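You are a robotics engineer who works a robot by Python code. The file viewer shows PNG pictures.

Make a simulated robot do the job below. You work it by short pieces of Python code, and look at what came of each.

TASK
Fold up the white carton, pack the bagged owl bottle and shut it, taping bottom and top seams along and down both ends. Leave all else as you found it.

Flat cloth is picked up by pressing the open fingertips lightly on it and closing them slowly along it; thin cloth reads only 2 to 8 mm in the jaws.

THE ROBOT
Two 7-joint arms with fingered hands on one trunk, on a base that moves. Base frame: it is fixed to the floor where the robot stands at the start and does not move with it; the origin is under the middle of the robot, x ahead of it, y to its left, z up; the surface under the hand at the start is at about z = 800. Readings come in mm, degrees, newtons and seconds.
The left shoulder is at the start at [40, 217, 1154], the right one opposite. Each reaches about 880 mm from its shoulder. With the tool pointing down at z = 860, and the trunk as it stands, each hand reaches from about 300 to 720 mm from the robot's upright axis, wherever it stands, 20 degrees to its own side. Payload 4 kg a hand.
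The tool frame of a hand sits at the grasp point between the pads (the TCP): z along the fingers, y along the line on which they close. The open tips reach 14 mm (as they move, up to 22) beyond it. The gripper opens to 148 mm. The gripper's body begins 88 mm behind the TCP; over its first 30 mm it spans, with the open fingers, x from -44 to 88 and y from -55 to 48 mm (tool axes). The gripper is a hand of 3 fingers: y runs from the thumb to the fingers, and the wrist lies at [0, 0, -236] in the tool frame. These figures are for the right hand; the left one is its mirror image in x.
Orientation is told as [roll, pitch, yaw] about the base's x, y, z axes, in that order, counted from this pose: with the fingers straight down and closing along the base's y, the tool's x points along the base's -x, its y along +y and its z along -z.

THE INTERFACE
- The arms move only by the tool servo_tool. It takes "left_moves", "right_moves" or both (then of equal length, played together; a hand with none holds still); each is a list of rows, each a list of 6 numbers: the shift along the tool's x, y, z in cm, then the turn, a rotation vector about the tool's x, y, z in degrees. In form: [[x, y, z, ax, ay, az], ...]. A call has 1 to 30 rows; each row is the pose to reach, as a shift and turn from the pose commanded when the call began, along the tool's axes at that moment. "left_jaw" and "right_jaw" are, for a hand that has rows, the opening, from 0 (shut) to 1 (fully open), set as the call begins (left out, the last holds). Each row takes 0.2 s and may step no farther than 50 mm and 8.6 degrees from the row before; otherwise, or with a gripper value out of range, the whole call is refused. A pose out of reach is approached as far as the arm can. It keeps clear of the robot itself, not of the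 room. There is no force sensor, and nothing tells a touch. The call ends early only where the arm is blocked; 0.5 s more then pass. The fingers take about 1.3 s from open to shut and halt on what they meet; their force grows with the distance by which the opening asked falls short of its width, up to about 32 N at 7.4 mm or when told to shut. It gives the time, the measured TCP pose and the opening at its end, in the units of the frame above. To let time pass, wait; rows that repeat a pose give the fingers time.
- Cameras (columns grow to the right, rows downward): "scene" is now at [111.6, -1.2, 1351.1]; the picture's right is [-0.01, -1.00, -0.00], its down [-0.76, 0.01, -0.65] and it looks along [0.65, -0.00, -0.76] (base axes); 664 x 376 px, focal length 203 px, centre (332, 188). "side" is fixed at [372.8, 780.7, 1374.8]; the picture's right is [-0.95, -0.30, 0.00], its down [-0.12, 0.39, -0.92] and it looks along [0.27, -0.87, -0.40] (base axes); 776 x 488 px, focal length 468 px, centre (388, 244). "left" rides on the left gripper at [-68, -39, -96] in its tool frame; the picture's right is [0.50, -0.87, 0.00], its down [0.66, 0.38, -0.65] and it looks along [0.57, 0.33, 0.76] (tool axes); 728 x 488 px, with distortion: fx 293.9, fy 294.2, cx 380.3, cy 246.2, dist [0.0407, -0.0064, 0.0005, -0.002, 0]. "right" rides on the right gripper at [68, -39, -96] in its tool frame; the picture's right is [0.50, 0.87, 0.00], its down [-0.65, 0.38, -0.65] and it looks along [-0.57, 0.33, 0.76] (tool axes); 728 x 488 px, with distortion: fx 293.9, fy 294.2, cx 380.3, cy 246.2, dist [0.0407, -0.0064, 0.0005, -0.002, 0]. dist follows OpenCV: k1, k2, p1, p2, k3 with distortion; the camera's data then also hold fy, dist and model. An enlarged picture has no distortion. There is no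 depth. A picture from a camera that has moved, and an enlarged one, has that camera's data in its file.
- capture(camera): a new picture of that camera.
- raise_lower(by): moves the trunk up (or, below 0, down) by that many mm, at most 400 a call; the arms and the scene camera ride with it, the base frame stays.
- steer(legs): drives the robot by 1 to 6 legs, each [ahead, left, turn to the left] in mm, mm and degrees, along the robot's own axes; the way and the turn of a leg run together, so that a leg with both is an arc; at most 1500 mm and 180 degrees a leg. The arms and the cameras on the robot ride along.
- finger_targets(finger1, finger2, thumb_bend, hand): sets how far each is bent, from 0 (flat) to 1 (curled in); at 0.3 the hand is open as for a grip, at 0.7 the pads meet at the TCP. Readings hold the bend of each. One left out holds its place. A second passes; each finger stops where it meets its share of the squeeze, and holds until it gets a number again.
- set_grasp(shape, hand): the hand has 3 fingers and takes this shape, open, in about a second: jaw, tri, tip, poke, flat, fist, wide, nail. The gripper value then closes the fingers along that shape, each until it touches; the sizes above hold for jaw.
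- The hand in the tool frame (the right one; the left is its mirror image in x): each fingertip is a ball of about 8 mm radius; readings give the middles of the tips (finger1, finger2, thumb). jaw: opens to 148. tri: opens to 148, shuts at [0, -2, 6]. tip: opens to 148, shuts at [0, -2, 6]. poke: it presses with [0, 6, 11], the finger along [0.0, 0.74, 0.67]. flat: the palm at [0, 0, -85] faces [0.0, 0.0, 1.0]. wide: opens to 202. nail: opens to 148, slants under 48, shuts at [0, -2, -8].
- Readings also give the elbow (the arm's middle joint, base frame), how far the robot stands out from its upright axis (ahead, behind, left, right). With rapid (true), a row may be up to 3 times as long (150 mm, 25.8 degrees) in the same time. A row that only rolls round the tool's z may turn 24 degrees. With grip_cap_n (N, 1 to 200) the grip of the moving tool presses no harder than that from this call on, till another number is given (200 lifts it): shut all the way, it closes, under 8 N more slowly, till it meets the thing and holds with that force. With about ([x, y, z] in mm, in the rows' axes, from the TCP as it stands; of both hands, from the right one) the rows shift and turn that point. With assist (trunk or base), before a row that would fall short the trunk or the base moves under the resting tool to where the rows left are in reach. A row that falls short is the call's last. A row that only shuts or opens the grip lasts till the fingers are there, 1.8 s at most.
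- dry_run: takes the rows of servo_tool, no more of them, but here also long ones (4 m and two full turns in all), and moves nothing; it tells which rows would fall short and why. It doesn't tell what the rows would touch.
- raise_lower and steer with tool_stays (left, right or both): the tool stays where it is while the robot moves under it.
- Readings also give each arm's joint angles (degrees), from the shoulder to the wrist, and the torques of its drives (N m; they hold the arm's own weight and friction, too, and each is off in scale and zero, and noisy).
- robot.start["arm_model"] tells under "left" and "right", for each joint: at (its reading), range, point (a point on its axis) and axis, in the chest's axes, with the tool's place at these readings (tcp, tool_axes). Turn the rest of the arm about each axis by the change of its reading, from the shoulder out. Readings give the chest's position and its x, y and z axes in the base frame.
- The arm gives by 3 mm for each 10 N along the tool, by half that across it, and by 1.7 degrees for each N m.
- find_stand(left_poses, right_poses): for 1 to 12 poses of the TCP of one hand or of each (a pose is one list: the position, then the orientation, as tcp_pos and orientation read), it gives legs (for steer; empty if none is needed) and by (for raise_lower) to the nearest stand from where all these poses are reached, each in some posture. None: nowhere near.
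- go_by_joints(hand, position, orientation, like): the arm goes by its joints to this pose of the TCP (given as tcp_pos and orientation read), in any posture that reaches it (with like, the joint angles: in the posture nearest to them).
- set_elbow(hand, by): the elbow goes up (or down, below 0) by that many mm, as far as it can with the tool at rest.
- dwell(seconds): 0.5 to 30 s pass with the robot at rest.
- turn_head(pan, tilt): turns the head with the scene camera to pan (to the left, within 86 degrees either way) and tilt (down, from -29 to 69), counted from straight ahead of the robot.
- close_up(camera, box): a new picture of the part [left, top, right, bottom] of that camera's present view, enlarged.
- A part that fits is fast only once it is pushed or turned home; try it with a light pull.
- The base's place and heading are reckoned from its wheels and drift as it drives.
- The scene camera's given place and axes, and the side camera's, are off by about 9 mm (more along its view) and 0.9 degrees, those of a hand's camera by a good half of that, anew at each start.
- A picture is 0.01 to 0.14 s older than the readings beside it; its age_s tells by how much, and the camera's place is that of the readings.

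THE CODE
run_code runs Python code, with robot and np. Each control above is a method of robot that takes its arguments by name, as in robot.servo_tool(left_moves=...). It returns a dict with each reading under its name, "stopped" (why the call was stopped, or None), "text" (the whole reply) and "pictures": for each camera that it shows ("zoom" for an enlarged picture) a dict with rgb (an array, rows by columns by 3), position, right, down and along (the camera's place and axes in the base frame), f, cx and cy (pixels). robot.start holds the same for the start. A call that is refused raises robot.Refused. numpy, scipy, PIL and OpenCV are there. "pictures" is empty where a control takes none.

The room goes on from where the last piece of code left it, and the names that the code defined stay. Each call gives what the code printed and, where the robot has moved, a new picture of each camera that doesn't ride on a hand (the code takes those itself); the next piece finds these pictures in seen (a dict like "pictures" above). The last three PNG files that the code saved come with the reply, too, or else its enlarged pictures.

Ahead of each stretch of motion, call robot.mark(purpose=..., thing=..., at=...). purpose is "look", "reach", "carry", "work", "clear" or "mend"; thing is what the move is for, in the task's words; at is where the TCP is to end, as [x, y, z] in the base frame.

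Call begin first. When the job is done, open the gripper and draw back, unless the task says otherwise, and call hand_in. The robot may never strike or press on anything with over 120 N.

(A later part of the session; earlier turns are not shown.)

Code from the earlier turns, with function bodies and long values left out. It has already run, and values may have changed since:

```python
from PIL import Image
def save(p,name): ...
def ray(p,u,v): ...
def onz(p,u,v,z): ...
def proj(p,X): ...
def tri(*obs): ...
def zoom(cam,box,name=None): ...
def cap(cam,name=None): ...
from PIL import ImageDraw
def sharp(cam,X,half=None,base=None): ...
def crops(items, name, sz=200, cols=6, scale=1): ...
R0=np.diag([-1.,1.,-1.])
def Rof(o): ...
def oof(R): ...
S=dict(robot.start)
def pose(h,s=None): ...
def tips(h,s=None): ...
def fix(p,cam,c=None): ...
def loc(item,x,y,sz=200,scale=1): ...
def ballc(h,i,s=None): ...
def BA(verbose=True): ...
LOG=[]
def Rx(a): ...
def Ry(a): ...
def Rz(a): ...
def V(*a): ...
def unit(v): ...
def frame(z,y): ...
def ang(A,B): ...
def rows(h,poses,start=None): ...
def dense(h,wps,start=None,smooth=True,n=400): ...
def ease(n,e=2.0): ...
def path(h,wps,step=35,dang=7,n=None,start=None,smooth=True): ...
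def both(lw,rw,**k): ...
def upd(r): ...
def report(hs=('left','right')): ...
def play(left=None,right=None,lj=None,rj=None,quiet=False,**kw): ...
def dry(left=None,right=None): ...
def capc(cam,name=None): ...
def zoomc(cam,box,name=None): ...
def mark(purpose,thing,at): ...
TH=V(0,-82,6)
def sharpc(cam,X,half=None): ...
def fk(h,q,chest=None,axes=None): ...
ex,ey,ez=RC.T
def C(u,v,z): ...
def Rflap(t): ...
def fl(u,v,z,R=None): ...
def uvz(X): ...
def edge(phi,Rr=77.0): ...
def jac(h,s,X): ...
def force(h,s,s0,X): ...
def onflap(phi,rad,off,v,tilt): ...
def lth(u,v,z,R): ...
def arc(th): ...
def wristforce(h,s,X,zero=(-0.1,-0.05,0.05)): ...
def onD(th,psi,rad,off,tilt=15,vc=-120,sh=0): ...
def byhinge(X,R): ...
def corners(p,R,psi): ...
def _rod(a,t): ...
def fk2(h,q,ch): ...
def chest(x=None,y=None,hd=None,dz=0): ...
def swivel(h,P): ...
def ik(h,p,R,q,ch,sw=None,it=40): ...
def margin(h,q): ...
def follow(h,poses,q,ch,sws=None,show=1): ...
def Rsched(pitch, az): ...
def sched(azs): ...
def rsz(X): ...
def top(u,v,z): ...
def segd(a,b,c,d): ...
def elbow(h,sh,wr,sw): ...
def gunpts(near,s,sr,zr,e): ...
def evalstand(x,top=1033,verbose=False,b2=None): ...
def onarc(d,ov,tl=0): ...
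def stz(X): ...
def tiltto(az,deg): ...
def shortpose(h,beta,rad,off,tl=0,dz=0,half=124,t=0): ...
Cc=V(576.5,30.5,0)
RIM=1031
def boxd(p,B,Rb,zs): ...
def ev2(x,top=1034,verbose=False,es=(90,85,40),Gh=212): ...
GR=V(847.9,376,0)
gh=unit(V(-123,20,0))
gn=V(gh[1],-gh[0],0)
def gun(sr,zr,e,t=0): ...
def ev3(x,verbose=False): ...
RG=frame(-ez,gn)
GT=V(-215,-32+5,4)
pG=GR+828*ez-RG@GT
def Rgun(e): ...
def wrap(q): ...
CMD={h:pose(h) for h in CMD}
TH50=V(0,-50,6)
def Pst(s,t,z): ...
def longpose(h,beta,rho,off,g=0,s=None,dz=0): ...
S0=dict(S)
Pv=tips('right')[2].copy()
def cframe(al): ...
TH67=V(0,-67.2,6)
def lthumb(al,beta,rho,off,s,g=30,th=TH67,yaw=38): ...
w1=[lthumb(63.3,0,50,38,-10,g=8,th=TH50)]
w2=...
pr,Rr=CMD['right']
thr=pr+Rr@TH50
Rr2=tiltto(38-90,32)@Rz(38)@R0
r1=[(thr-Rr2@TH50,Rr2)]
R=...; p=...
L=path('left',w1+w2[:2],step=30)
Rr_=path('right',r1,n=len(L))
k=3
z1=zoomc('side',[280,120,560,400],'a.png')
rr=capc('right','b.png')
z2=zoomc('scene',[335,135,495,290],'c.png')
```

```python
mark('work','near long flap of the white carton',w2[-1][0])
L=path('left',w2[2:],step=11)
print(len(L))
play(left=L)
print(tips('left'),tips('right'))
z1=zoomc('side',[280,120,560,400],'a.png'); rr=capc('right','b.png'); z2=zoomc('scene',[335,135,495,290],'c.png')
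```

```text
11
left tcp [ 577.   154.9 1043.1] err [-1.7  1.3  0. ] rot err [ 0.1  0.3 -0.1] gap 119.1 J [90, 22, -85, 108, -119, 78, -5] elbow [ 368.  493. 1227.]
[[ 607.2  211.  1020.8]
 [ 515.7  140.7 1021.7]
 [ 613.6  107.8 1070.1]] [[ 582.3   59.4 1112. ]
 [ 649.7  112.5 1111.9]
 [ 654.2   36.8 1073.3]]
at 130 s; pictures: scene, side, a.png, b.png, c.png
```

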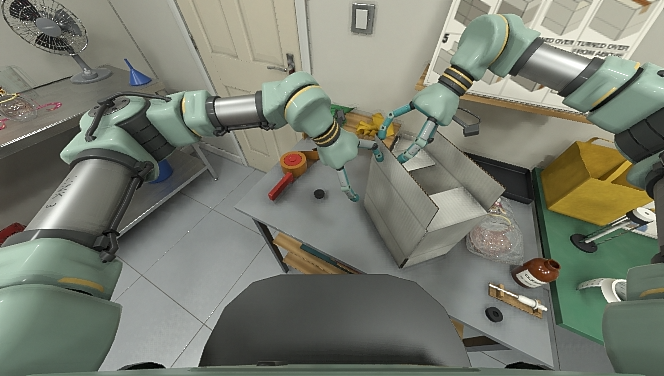

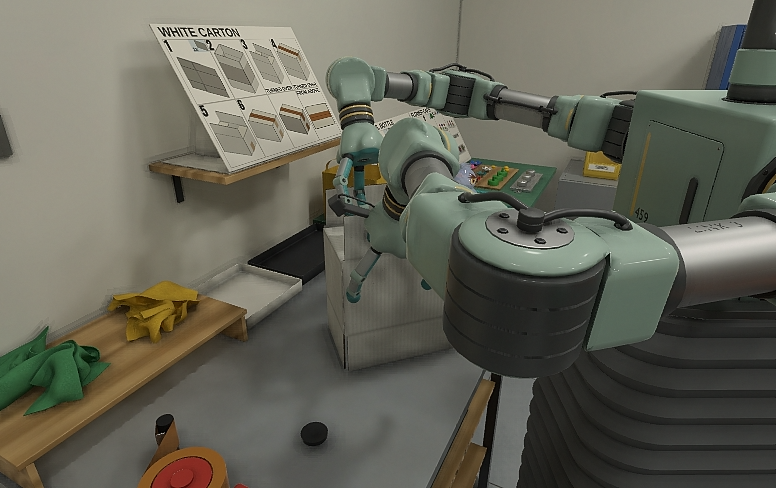

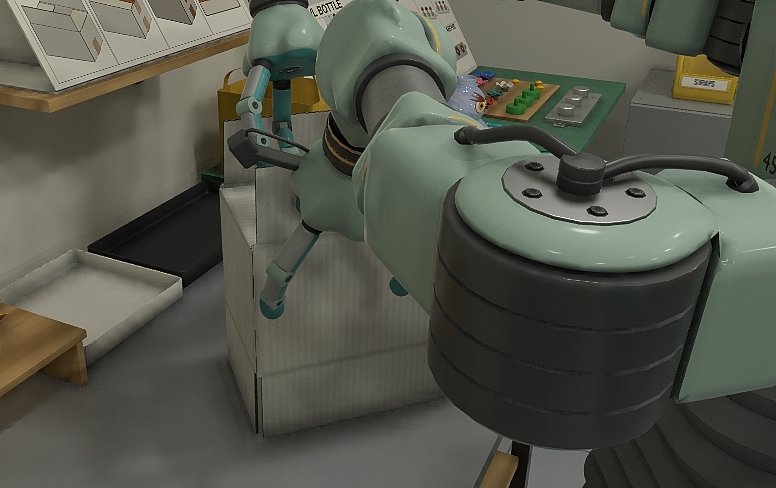

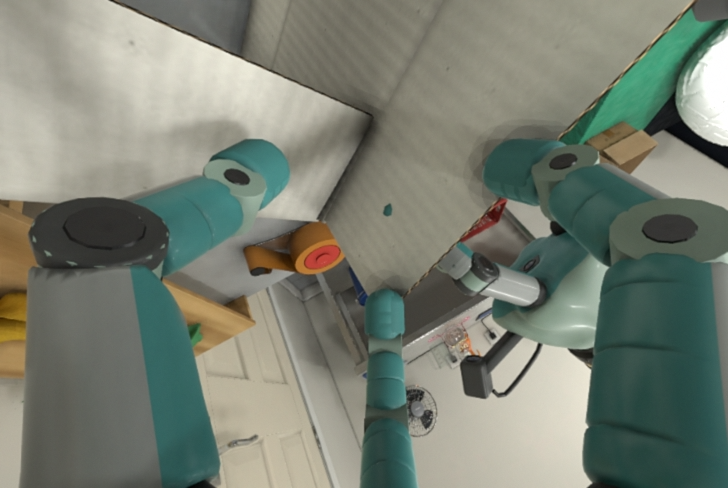

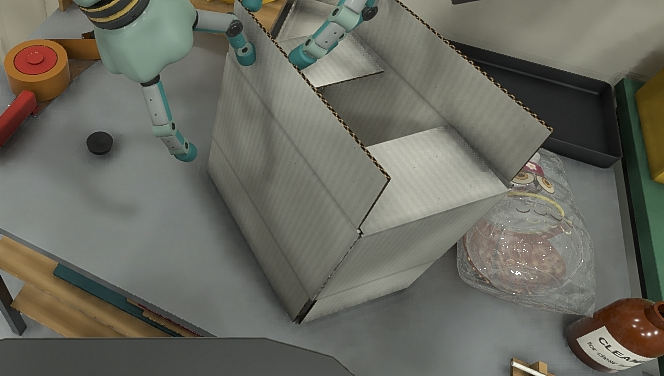

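```python
print('AB rim',onz(z2,360,234,1031),'BD rim',onz(z2,511,187,1031),'AB foot',onz(z2,296,322,801),'BD foot',onz(z2,408,287,801),'AC foot',onz(z2,208,172,801))
print('side: AC foot',onz(z1,260,436,801),'CD foot',onz(z1,227,360,801),'AC rim',onz(z1,255,247,1031),'CD rim',onz(z1,220,187,1031))
print('AC rim',tri((z1,255,247),(rr,322,220)))
print('A flap C corner',tri((z1,256,168),(z2,233,3)))
print('A flap B corner',onz(z2,389,179,1111),'D flap B corner',onz(z2,552,130,1107))
Fl=force('left',S,LOG[-2] if False else S0,tips('left')[2]); print(Fl)
print(S['left_finger_bend'] if 'left_finger_bend' in S else [k for k in S])
ll=capc('left','a.png')
```

```text
AB rim [ 464.4  -24.6 1031. ] BD rim [ 558.7 -155.5 1031. ] AB foot [467.9 -26.2 801. ] BD foot [ 558.1 -157.3  801. ] AC foot [653.8 126.1 801. ]
side: AC foot [662.8 126.7 801. ] CD foot [757.1   6.3 801. ] AC rim [ 658.3  131.5 1031. ] CD rim [ 755.4    2.9 1031. ]
AC rim (array([ 660.7,  128. , 1029.4]), [0.9, 0.9])
A flap C corner (array([ 651.8,  133.9, 1110.7]), [2.9, 2.9])
A flap B corner [ 465.3  -18.5 1111. ] D flap B corner [ 561.1 -146.  1107. ]
(array([-1. ,  4. , -1.1]), [1.69, -0.79, -1.09, 0.66, -0.23, 0.09, 0.03])
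['stopped', 'text', 't', 'left_tcp_pos', 'left_orientation', 'left_finger_gap', 'left_shape', 'left_bend', 'left_fingertips', 'left_joint angles', 'left_joint torques', 'left_elbow', 'right_tcp_pos', 'right_orientation', 'right_finger_gap', 'right_shape', 'right_bend', 'right_fingertips', 'right_joint angles', 'right_joint torques', 'right_elbow', 'trunk travel left (down, up)', 'robot x, y, heading', 'stands out', 'chest position', 'chest axes', 'head pan, tilt', 'pictures', 'arm_model', "left joints allow a turn about the tool's z of", "right joints allow a turn about the tool's z of", 'right hand out of reach, approached as far as the arm can']
at 130 s; pictures: a.png
```

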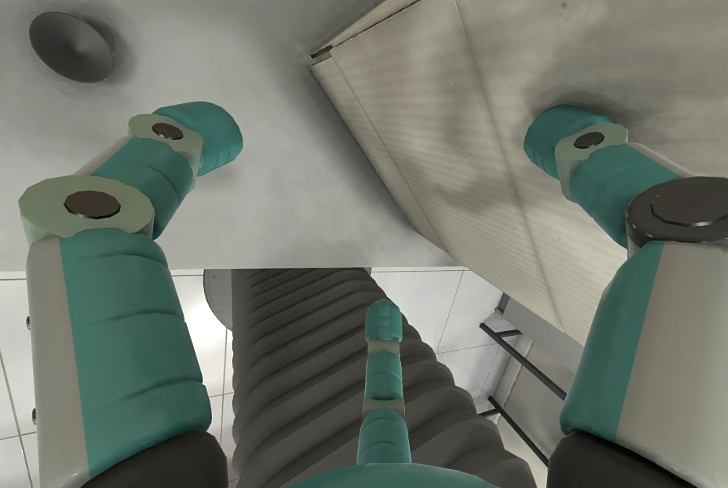

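```python
ch=chest()
SL=ch[0]+ch[1]@V(35.1,217.1,0.9); print(SL)
Cc_old=Cc.copy()
stroke=[(-12,-55,88),(-12,0,88),(25,12,80),(130,12,60),(252,12,40),(264,-55,40),(264,-55,58)]
for C in [Cc_old,V(610,-12,0)]:
    Cc=C
    ps=[gun(*x) for x in stroke]
    print([ (np.round(p-236*R[:,2]).astype(int).tolist(), round(np.linalg.norm(p-236*R[:,2]-SL))) for p,R in ps])
    for sw in (60,90):
        o=follow('left',ps,[100,20,-80,135,20,-81,10],ch,sws=[sw]*len(ps))
Cc=Cc_old
```

```text
[  71.6  276.4 1228.5]
[([305, 123, 1195], 281), ([305, 123, 1250], 280), ([358, 164, 1262], 309), ([498, 274, 1246], 427), ([644, 388, 1205], 584), ([654, 395, 1138], 601), ([609, 361, 1176], 547)]
0 True [62, 0, -77, 141, 27, -81, -7] m 3 sw 60 elb [389, 354, 1063] wr [305, 122, 1195]
1 True [69, -4, -69, 142, 39, -88, -4] m 2 sw 60 elb [412, 338, 1109] wr [305, 123, 1250]
2 True [71, 6, -63, 136, 42, -71, -6] m 8 sw 60 elb [399, 401, 1120] wr [358, 164, 1262]
3 True [70, 20, -59, 109, 66, -34, -33] m 35 sw 60 elb [357, 480, 1121] wr [498, 274, 1246]
4 True [74, 15, -59, 62, 141, -40, -93] m 23 sw 60 elb [380, 457, 1147] wr [644, 388, 1205]
5 True [70, 13, -60, 54, 152, -44, -107] m 12 sw 60 elb [379, 442, 1118] wr [654, 395, 1138]
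6 True [69, 18, -60, 76, 128, -32, -104] m 36 sw 60 elb [360, 470, 1113] wr [609, 360, 1176]
0 True [86, 2, -95, 141, 17, -82, 26] m 3 sw 90 elb [423, 376, 1200] wr [305, 123, 1195]
1 True [93, 2, -87, 142, 28, -82, 25] m 2 sw 90 elb [424, 375, 1247] wr [305, 122, 1250]
2 True [94, 13, -86, 136, 23, -61, 26] m 8 sw 90 elb [398, 441, 1255] wr [358, 164, 1262]
3 True [92, 26, -89, 109, 10, -15, 29] m 35 sw 90 elb [352, 512, 1240] wr [498, 274, 1246]
4 True [88, 19, -90, 62, -6, 32, 38] m 42 sw 90 elb [379, 475, 1215] wr [644, 388, 1205]
5 True [82, 16, -91, 54, -3, 38, 26] m 39 sw 90 elb [385, 460, 1176] wr [654, 395, 1138]
6 True [85, 22, -91, 76, 4, 20, 14] m 45 sw 90 elb [365, 494, 1197] wr [609, 360, 1176]
[([338, 80, 1195], 333), ([338, 80, 1250], 332), ([391, 122, 1262], 357), ([532, 231, 1246], 463), ([678, 345, 1205], 610), ([687, 353, 1138], 627), ([643, 318, 1176], 575)]
0 True [63, -5, -78, 131, 24, -74, -9] m 13 sw 60 elb [399, 323, 1070] wr [338, 80, 1195]
1 True [69, -8, -70, 131, 35, -80, -8] m 13 sw 60 elb [417, 309, 1111] wr [338, 80, 1250]
2 True [71, 0, -66, 125, 39, -66, -9] m 19 sw 60 elb [412, 363, 1123] wr [391, 121, 1262]
3 True [72, 12, -61, 100, 63, -32, -34] m 35 sw 60 elb [385, 438, 1129] wr [532, 231, 1246]
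4 True [77, 6, -61, 49, 146, -41, -99] m 18 sw 60 elb [408, 406, 1163] wr [678, 345, 1205]
5 True [74, 3, -62, 39, 158, -47, -113] m 6 sw 60 elb [410, 385, 1139] wr [687, 353, 1138]
6 True [71, 10, -62, 65, 132, -31, -109] m 32 sw 60 elb [390, 425, 1125] wr [643, 318, 1176]
0 True [86, -3, -95, 131, 15, -75, 24] m 13 sw 90 elb [431, 343, 1203] wr [338, 80, 1195]
1 True [92, -3, -87, 131, 25, -75, 22] m 13 sw 90 elb [431, 343, 1245] wr [338, 80, 1250]
2 True [94, 6, -86, 125, 22, -58, 24] m 19 sw 90 elb [416, 399, 1253] wr [391, 121, 1262]
3 True [92, 18, -89, 100, 11, -14, 28] m 41 sw 90 elb [384, 468, 1239] wr [532, 231, 1246]
4 True [88, 9, -90, 49, -7, 35, 37] m 32 sw 90 elb [409, 419, 1215] wr [678, 345, 1205]
5 True [82, 5, -92, 39, -4, 43, 26] m 28 sw 90 elb [414, 397, 1177] wr [687, 353, 1138]
6 True [85, 14, -91, 66, 3, 22, 14] m 37 sw 90 elb [395, 445, 1198] wr [643, 318, 1176]
at 130 s; pictures: none, as the robot has not moved
```

```python
Cc=V(609.8,-12.3,0); AL=37.7
sv=V(np.cos(np.radians(AL)),np.sin(np.radians(AL)),0); tv=V(-sv[1],sv[0],0)
for h in ('left','right'): CMD[h]=pose(h)
def rth(s,t,z,g):
    R=tiltto(AL-90,g)@Rz(AL)@R0; return (Pst(s,t,z)-R@TH50,R)
def lth(s,t,z,g=30):
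    R=tiltto(AL+90,g)@Rz(AL)@R0; return (Pst(s,t,z)-R@TH67,R)
print([np.round(stz(x)) for x in tips('left')],[np.round(stz(x)) for x in tips('right')])
rw=[rth(66,-8,1103,32),rth(67,-40,1127,32),rth(68,-80,1131,32),rth(68,-103,1108,32),rth(68,-103,1062,32),rth(68,-94,1027,32)]
lw=[lth(72,96,1082),lth(68,94,1097)]
Q=both(lw,rw,step=32); print(len(Q['left']))
d=dry(**Q)
if 'every row is in reach' in d['text']:
    mark('mend','far wall of the white carton',rw[-1][0])
    play(**Q)
    print([np.round(stz(x),1) for x in tips('left')],[np.round(stz(x),1) for x in tips('right')])
    z1=zoomc('side',[280,120,560,400],'a.png'); rr=capc('right','b.png'); z2=zoomc('scene',[345,115,525,290],'c.png')
```

```text
[array([ 135.,  178., 1021.]), array([  19.,  179., 1022.]), array([  76.,   93., 1070.])] [array([  22.,   73., 1112.]), array([ 108.,   74., 1112.]), array([  65.,   12., 1073.])]
10
every row is in reach
left fingertips at the last pose, as now bent (base frame): [[600.0, 208.0, 1045.0], [508.0, 137.0, 1045.0], [607.0, 104.0, 1096.0]]
right fingertips at the last pose, as now bent (base frame): [[647.0, -22.0, 1067.0], [715.0, 31.0, 1067.0], [720.0, -45.0, 1028.0]]
left tcp [ 570.6  150.3 1067.7] err [ 1.9 -1.8 -0.9] rot err [-0.  -0.3  0.1] gap 119.2 J [92, 22, -84, 110, -118, 79, -4] elbow [ 366.  493. 1247.]
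right tcp [ 695.7  -15.6 1058.3] err [-1.4 -1.5 -0.3] rot err [-0.   0.2 -0. ] gap 85.1 J [95, 48, -93, 72, -90, 108, 61] elbow [ 543. -283. 1252.]
[array([ 126.9,  178.2, 1045.5]), array([  11.4,  178.8, 1045.7]), array([  68.3,   91.4, 1096.5])] [array([  22.3,  -29.4, 1066.9]), array([ 109.4,  -30.5, 1065.6]), array([  65.7,  -94.3, 1027.4])]
at 133 s; pictures: scene, side, a.png, b.png, c.png
```

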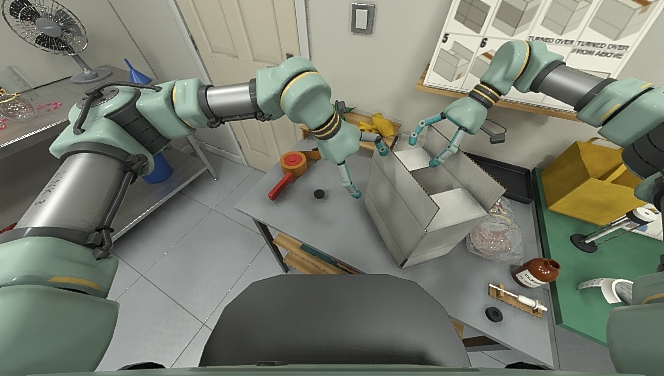

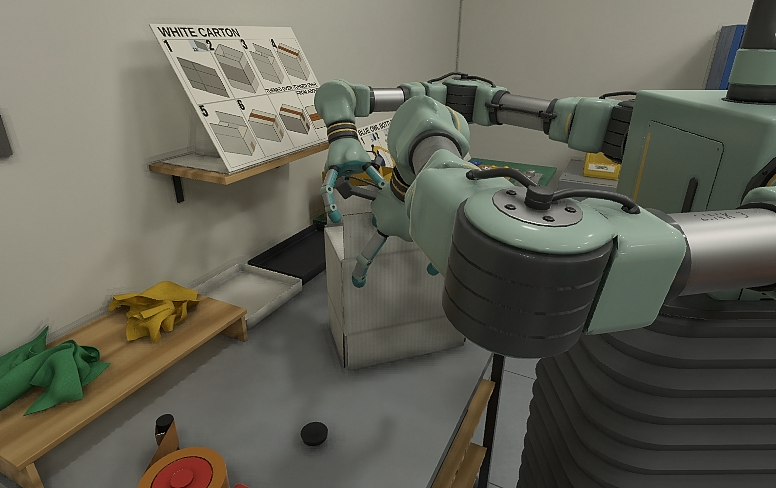

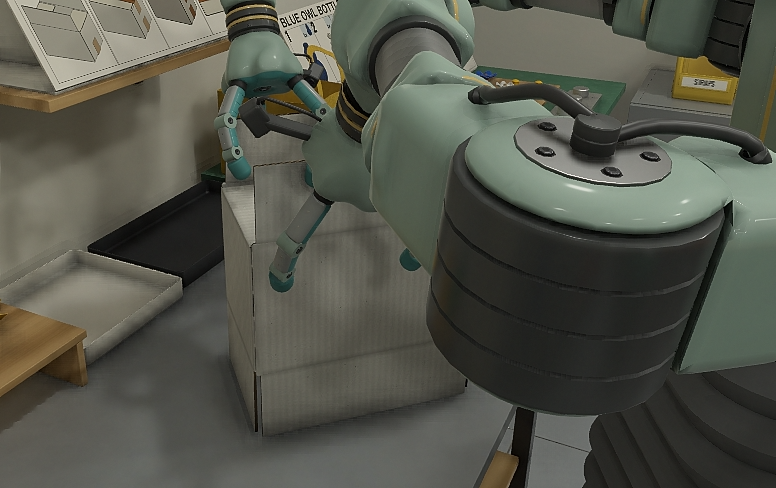

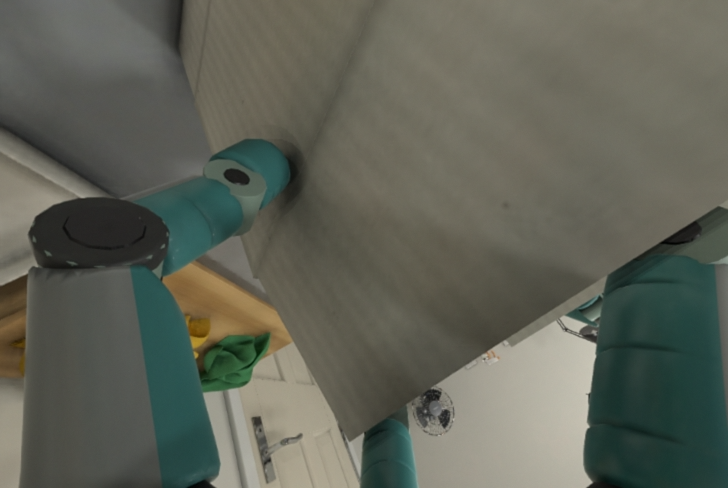

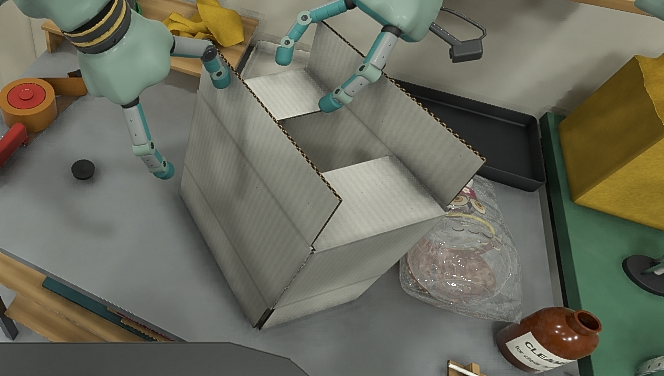

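```python
S0=dict(S)
CMD['left']=(CMD['left'][0]+V(1.5,-1.5,-.5),CMD['left'][1])
def aflap(beta,rho,off,s=68,dt=0,g=30):
    b=np.radians(beta); return lth(s,78+dt-rho*np.sin(b)+off*np.cos(b),RIM+rho*np.cos(b)+off*np.sin(b),g)
lw=[aflap(b,r,o,dt=2) for b,r,o in [(4,66,9),(15,66,8),(30,66,8),(45,65,8),(60,64,9),(75,62,10),(86,60,10)]]
L=path('left',lw,step=11); n=len(L)
Rr_=path('right',[rth(68,-86,1027,32)],n=3)
mark('work','near long flap of the white carton',lw[-1][0])
k=n//2
play(left=L[:k],right=Rr_)
print([np.round(stz(x),1) for x in tips('left')],[np.round(stz(x),1) for x in tips('right')])
print(force('left',S,S0,tips('left')[2]),force('right',S,S0,tips('right')[2]))
z2=zoomc('scene',[345,115,525,290],'c.png')
print(n,k,stz(L[k-1][0]+L[k-1][1]@TH67))
```

```text
left tcp [ 595.9  118.9 1060.7] err [-0.9  3.2  0.1] rot err [-0.5 -0.4  0.1] gap 118.7 J [91, 16, -84, 103, -119, 78, -4] elbow [ 386.  460. 1236.]
right tcp [ 692.   -10.3 1058.6] err [-0.2 -2.6  0. ] rot err [-0.5 -0.5 -0.4] gap 86.3 J [95, 48, -92, 74, -90, 106, 64] elbow [ 543. -284. 1252.]
[array([ 127.6,  137.8, 1038.2]), array([  12.2,  138.4, 1038.7]), array([  68.6,   52.8, 1087.8])] [array([  22.7,  -22.5, 1066.6]), array([ 109.8,  -24.3, 1065.7]), array([  65.9,  -89.7, 1025.9])]
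(array([-5.1,  6.3,  2.4]), [0.42, -0.54, -0.02, 0.06, -0.02, 0.07, 0.08]) (array([ 4.7, -5.9, -0.4]), [-0.36, 0.09, 0.41, -0.05, -0.01, 0.01, 0.01])
11 5 [  68.   48. 1089.]
at 135 s; pictures: scene, side, c.png
```

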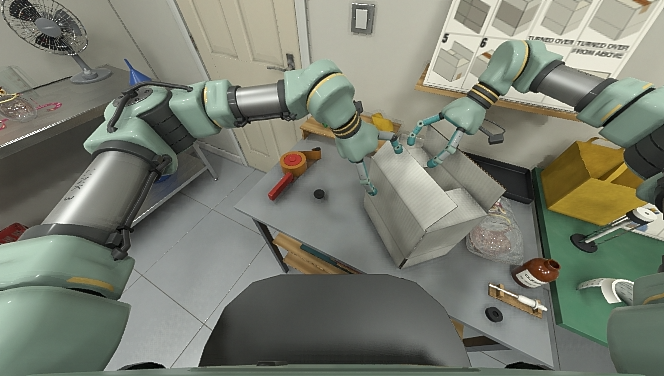

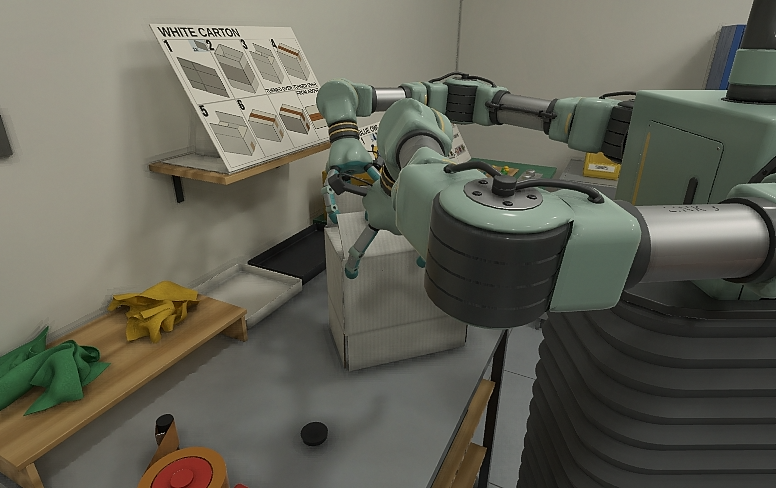

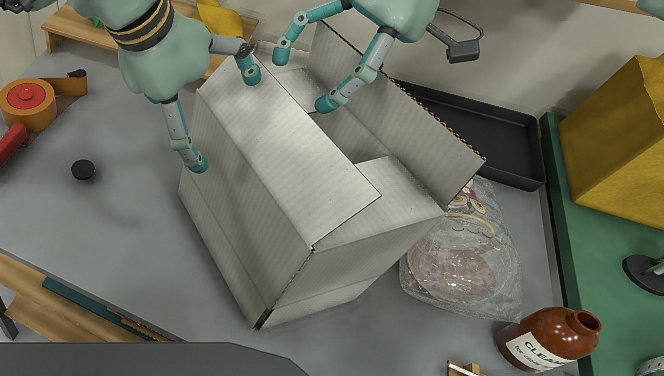

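```python
play(left=L[k:])
print([np.round(stz(x),1) for x in tips('left')],[np.round(stz(x),1) for x in tips('right')])
print(force('left',S,S0,tips('left')[2]),force('right',S,S0,tips('right')[2]))
z2=zoomc('scene',[345,115,525,290],'c.png'); z1=zoomc('side',[290,170,500,390],'a.png'); ll=capc('left','b.png')
```

```text
left tcp [ 612.7   95.1 1019.6] err [-0.7  0.9  2.8] rot err [-0.6 -0.7 -0. ] gap 119.8 J [87, 12, -87, 98, -123, 75, -3] elbow [ 401.  435. 1211.]
[array([126.5, 108.4, 997.1]), array([ 11.1, 109.2, 997.3]), array([  67.5,   19.9, 1050.5])] [array([  23.1,  -21.5, 1066.5]), array([ 110.2,  -23. , 1065.8]), array([  66.5,  -85.3, 1027.7])]
(array([-1.3,  2.1,  4.2]), [0.11, -0.37, 0.1, 0.17, -0.07, 0.08, 0.05]) (array([ 1.6, -2.9, -0.2]), [-0.2, -0.56, 0.24, -0.36, -0.06, 0.09, -0.03])
at 137 s; pictures: scene, side, c.png, a.png, b.png
```

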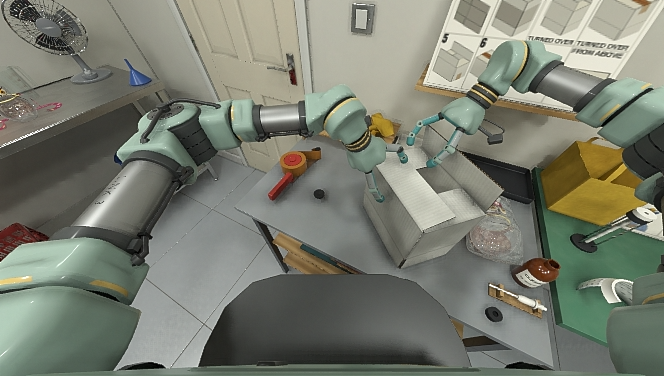

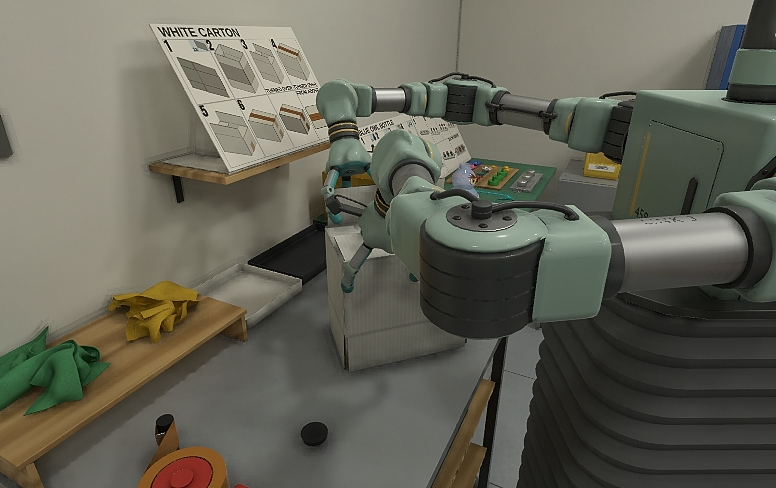

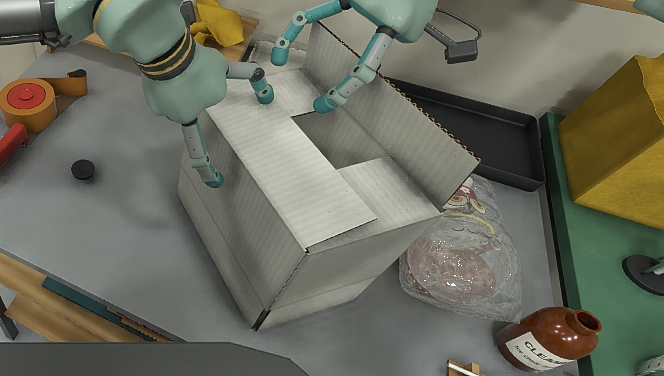

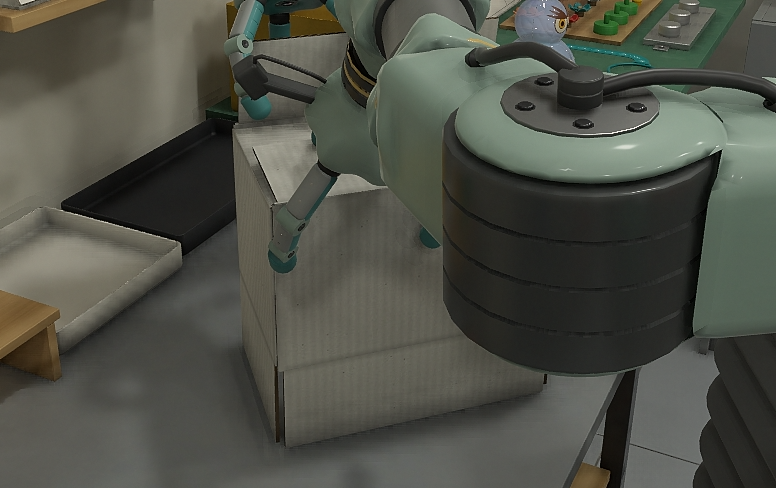

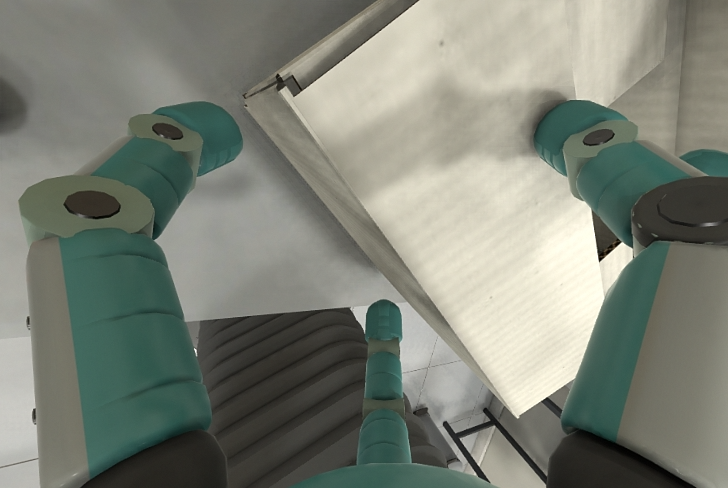

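```python
print('A hinge B end',stz(tri((z2,307,248),(ll,519,415))[0]),tri((z2,307,248),(ll,519,415))[1])
print('A hinge C end',stz(tri((z1,278,202),(ll,295,96))[0]),tri((z1,278,202),(ll,295,96))[1])
print('A free C',stz(onz(z1,253,146,1044)),'A free B',stz(onz(z2,376,219,1044)))
print('AB rim',stz(onz(z2,307,254,1031)),'BD rim',stz(onz(z2,443,213,1031)),'AC',stz(onz(z1,272,206,1031)),'CD',stz(onz(z1,233,128,1031)))
print('D top B',stz(onz(z2,479,160,1112)),'D hinge B', stz(onz(z2,441,209,1033)))
print('feet',stz(onz(z2,254,329,801)),stz(onz(z1,284,446,801)),stz(onz(z1,543,392,801)))
```

```text
A hinge B end [-119.    83.6 1031.6] [0.2, 0.2]
A hinge C end [ 125.3   83.7 1031.7] [1.9, 1.9]
A free C [ 121.9    1.4 1044. ] A free B [-118.8    7.9 1044. ]
AB rim [-124.3   87.3 1031. ] BD rim [-131.2  -73.7 1031. ] AC [ 129.    87.7 1031. ] CD [ 122.2  -73.9 1031. ]
D top B [-123.2  -63.9 1112. ] D hinge B [-127.3  -73.5 1033. ]
feet [-120.7   80.   801. ] [124.9  81.1 801. ] [-117.9   86.6  801. ]
at 137 s; pictures: none, as the robot has not moved
```

```python
Cc=Cc+4*tv
def dflap(beta,rho,off,g,s=66,dt=0):
    b=np.radians(beta); return rth(s,-78+dt+rho*np.sin(b)-off*np.cos(b),RIM+rho*np.cos(b)+off*np.sin(b),g)
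rw=[dflap(*x) for x in [(0,28,15,32),(3,52,12,32),(20,56,9,32),(42,56,9,28),(60,53,9,20),(75,47,9,10),(84,43,9,3)]]
Rr_=path('right',rw,step=15); print(len(Rr_))
d=dry(right=Rr_)
if 'every row is in reach' in d['text']:
    mark('work','far long flap of the white carton',rw[-1][0])
    play(right=Rr_)
    print([np.round(stz(x),1) for x in tips('left')],[np.round(stz(x),1) for x in tips('right')])
    z2=zoomc('scene',[345,115,525,290],'c.png'); rr=capc('right','a.png'); ll=capc('left','b.png')
```

```text
13
every row is in reach
right fingertips at the last pose, as now bent (base frame): [[599.0, 36.0, 1049.0], [669.0, 88.0, 1049.0], [679.0, 4.0, 1045.0]]
right tcp [ 649.5   41.3 1055.8] err [-1.9 -0.6  2.7] rot err [-0.4 -0.7 -0.3] gap 82.7 J [104, 38, -99, 97, -110, 104, 96] elbow [ 556. -232. 1297.]
[array([126.6, 105.8, 995.5]), array([ 11.2, 106.4, 996.1]), array([  68.5,   19.1, 1048. ])] [array([  20.7,   40.9, 1050.1]), array([ 107.7,   39. , 1050.2]), array([  63.9,  -33.9, 1047.6])]
at 140 s; pictures: scene, side, c.png, a.png, b.png
```

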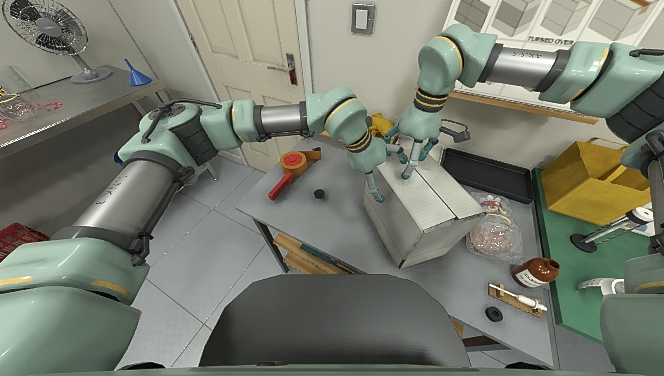

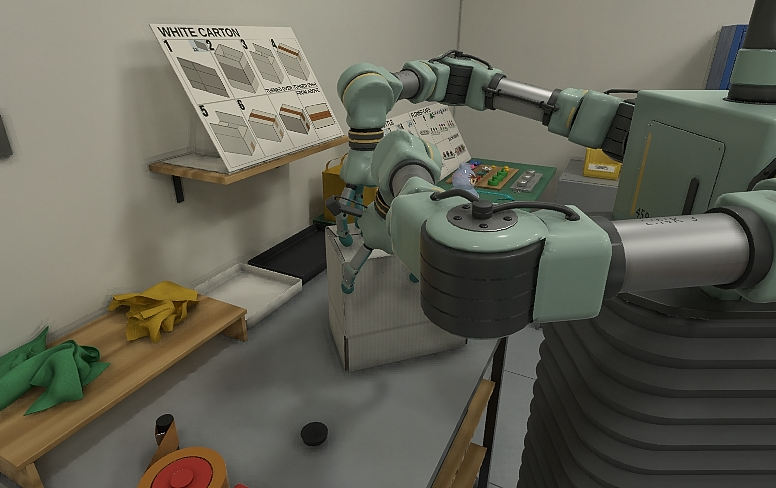

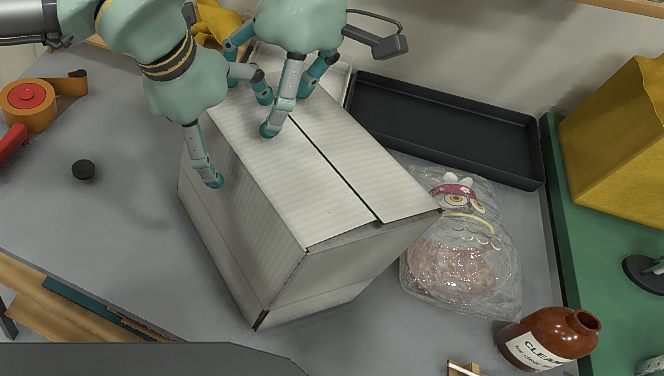

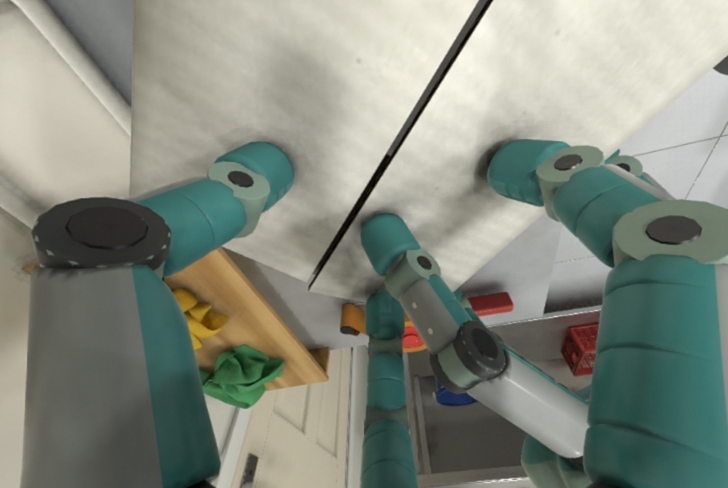

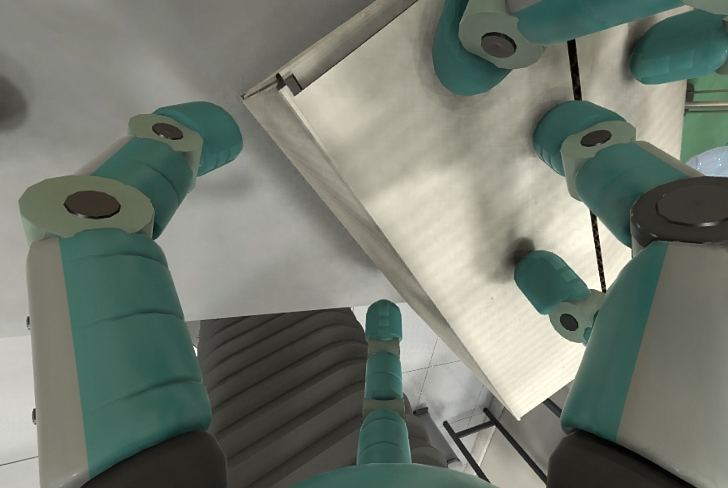

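```python
print(RG,oof(RG),pG,GT)
S0=dict(S)
pG2=pG+10*V(gh[0],gh[1],0)
gn3=V(gn[0],gn[1],0); gh3=V(gh[0],gh[1],0)
pre=pG2+7*gn3+V(0,0,105)
lw=[lth(68,55,1072),lth(75,125,1100,24),(V(575,320,1035),tiltto(AL+90,8)@Rz(10)@R0),(pre,RG)]
L=path('left',lw,step=38); print(len(L))
Rr_=path('right',[rth(66,-37.5,1038,0)],n=4)
d=dry(left=L,right=Rr_)
if 'every row is in reach' in d['text']:
    mark('reach','tape gun',pG2)
    play(left=L[:5],right=Rr_,quiet=True)
    play(left=L[5:],lj=0.568)
    report(['right'])
    print([np.round(stz(x),1) for x in tips('right')], force('right',S,S0,pose('right')[0]))
    ll=capc('left','a.png'); z1=zoomc('side',[290,170,500,390],'b.png'); z2=zoomc('scene',[250,100,370,220],'c.png')
```

```text
[[-1.   0.2 -0. ]
 [ 0.2  1.   0. ]
 [ 0.   0.  -1. ]] [ 0.   0.  -9.2] [640.  437.2 832. ] [-215.  -27.    4.]
15
every row is in reach
left fingertips at the last pose, as now bent (base frame): [[695.0, 470.0, 930.0], [580.0, 489.0, 930.0], [621.0, 378.0, 930.0]]
right fingertips at the last pose, as now bent (base frame): [[600.0, 35.0, 1038.0], [670.0, 87.0, 1038.0], [681.0, 2.0, 1039.0]]
left tcp [630.7 448.2 936.3] err [-0.6  2.5 -0.7] rot err [-0.3 -0.4  0. ] gap 84.1 J [94, 24, -109, 63, -105, 89, -107] elbow [ 360.  505. 1240.]
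right tcp [ 649.    44.  1050.8] err [-2.9  2.9  6.8] rot err [-0.3 -0.1 -0.1] gap 84.4 J [104, 37, -101, 98, -112, 105, 98] elbow [ 557. -224. 1296.]
[array([  22.5,   41.7, 1044.1]), array([ 108.9,   41.3, 1043.8]), array([  65.3,  -33.2, 1045.4])] (array([-0.3,  1. ,  3.8]), [-0.06, 0.11, -0.04, -0.45, 0.09, -0.02, -0.01])
at 146 s; pictures: scene, side, a.png, b.png, c.png
```

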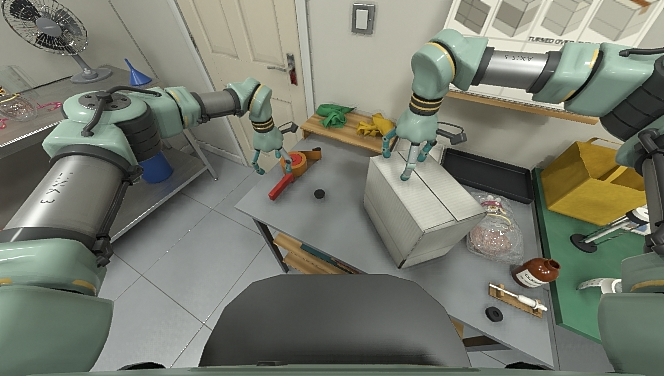

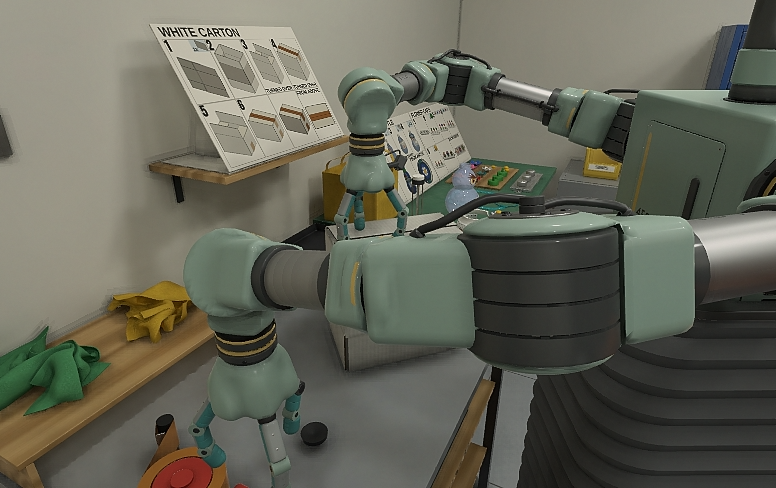

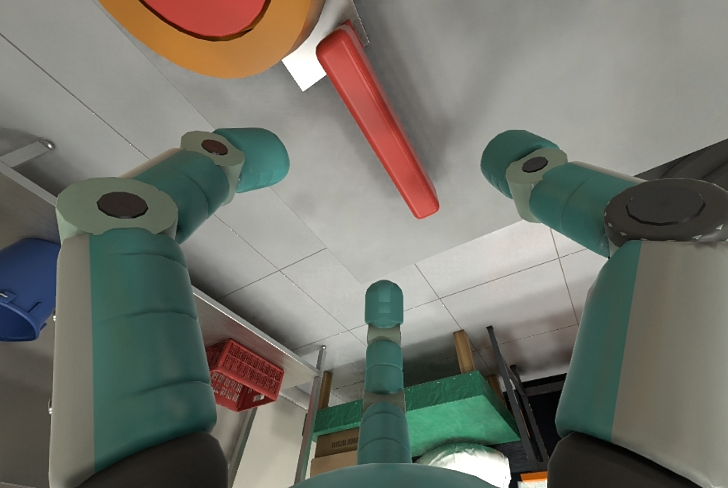

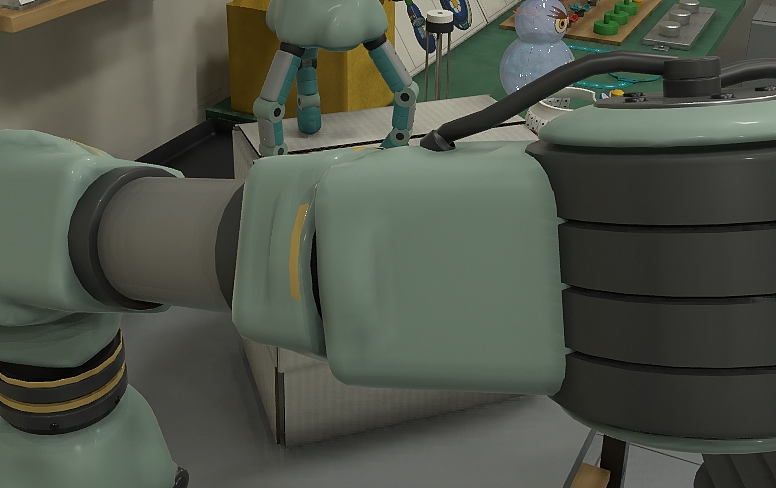

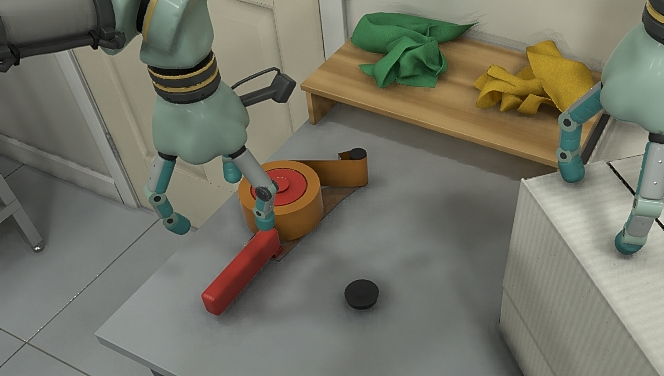

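```python
GR3=V(GR[0],GR[1],0)
def hn(X): d=np.array(X)-GR3; return V(d@gh3,d@gn3,X[2])
def Phn(h,n,z): return GR3+h*gh3+n*gn3+z*ez
def overlay(p,pts,name,sc=2,col=(0,0,255)):
    im=Image.fromarray(p['rgb']); im=im.resize((im.width*sc,im.height*sc),Image.LANCZOS); d=ImageDraw.Draw(im)
    for X in pts:
        u,v=proj(p,X); u=(u+.5)*sc; v=(v+.5)*sc; d.ellipse((u-2,v-2,u+2,v+2),fill=col)
    im.save(name)
pts=[Phn(h,n,841) for h in np.linspace(168,293,8) for n in (21,43)]+[Phn(105+53*np.cos(a),60+53*np.sin(a),853) for a in np.linspace(0,2*np.pi,30)]+[Phn(12*np.cos(a),12*np.sin(a),853) for a in np.linspace(0,2*np.pi,10)]+[Phn(11.7,25.4,853)]
overlay(ll,pts,'a.png'); overlay(z2,pts,'b.png')
print(S['chest position'],[np.round(hn(x),1) for x in tips('left')])
```

```text
[106.6, 62.2, 1226.6] [array([181.9,  61.3, 930. ]), array([269.3,  61.5, 930.3]), array([226.3, -12.9, 930.5])]
at 146 s; pictures: a.png, b.png
```

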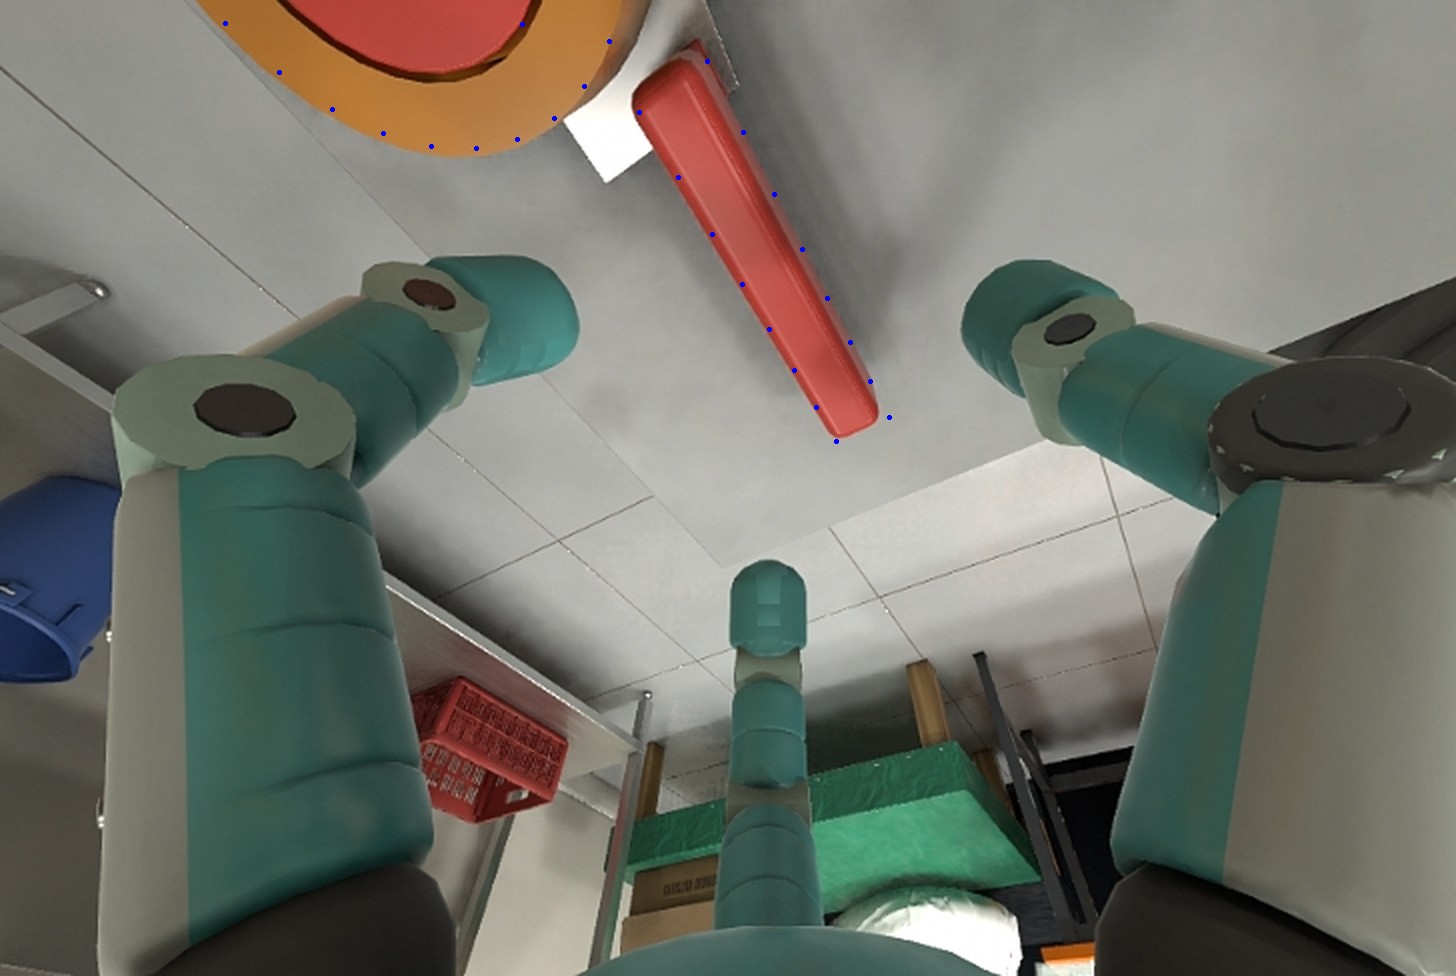

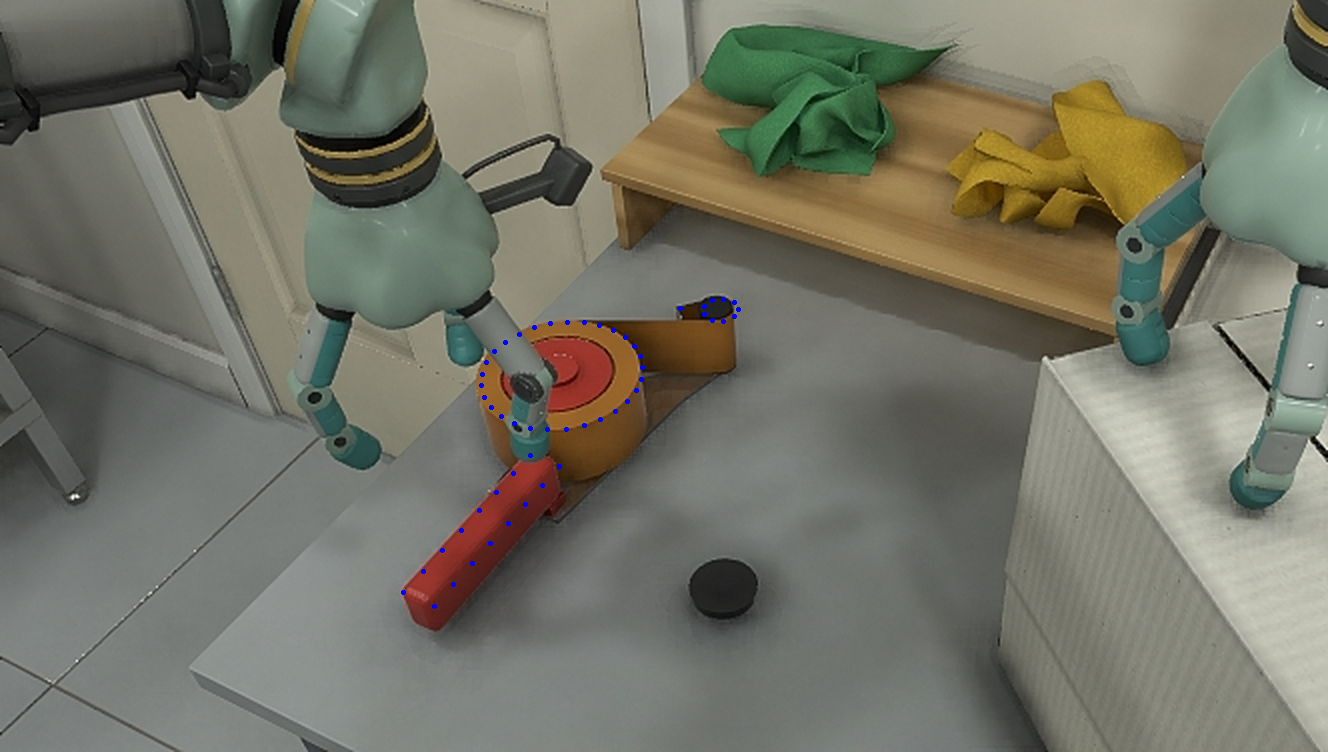

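```python
CMD['left']=(CMD['left'][0]+V(-0.6,2.0,-0.7),CMD['left'][1])
pGr=Phn(227,28,830)
L=path('left',[(Phn(227,35,880),RG),(Phn(227,33.5,842),RG),(pGr,RG)],step=24); print(len(L))
mark('reach','tape gun',pGr)
play(left=L)
print([np.round(hn(x),1) for x in tips('left')])
l0=capc('left','a.png')
Sg0=dict(S)
r=robot.finger_targets(thumb_bend=0.85,hand='left'); upd(r)
print(S['left_bend'],[np.round(hn(x),1) for x in tips('left')]); report(['left'])
l1=capc('left','b.png'); z2=zoomc('scene',[250,120,350,220],'c.png')
```

```text
7
left tcp [629.  437.3 829.9] err [ 0.7 -2.8 -0.1] rot err [-0.2 -0.3  0. ] gap 84.1 J [82, 20, -109, 56, -106, 80, -105] elbow [ 368.  487. 1172.]
[array([183. ,  50.4, 824.3]), array([269.3,  50.4, 824. ]), array([226.2, -23.9, 824.1])]
[0.45, 0.45, 0.75] [array([182.1,  57.3, 825.6]), array([268.2,  60.5, 825.6]), array([225.1,  26.5, 829. ])]
left tcp [628.8 436.4 830.2] err [ 0.5 -3.7  0.2] rot err [-0.  -0.3 -0.2] gap 39.3 J [82, 20, -109, 56, -107, 80, -105] elbow [ 367.  485. 1172.]
at 150 s; pictures: scene, side, a.png, b.png, c.png
```

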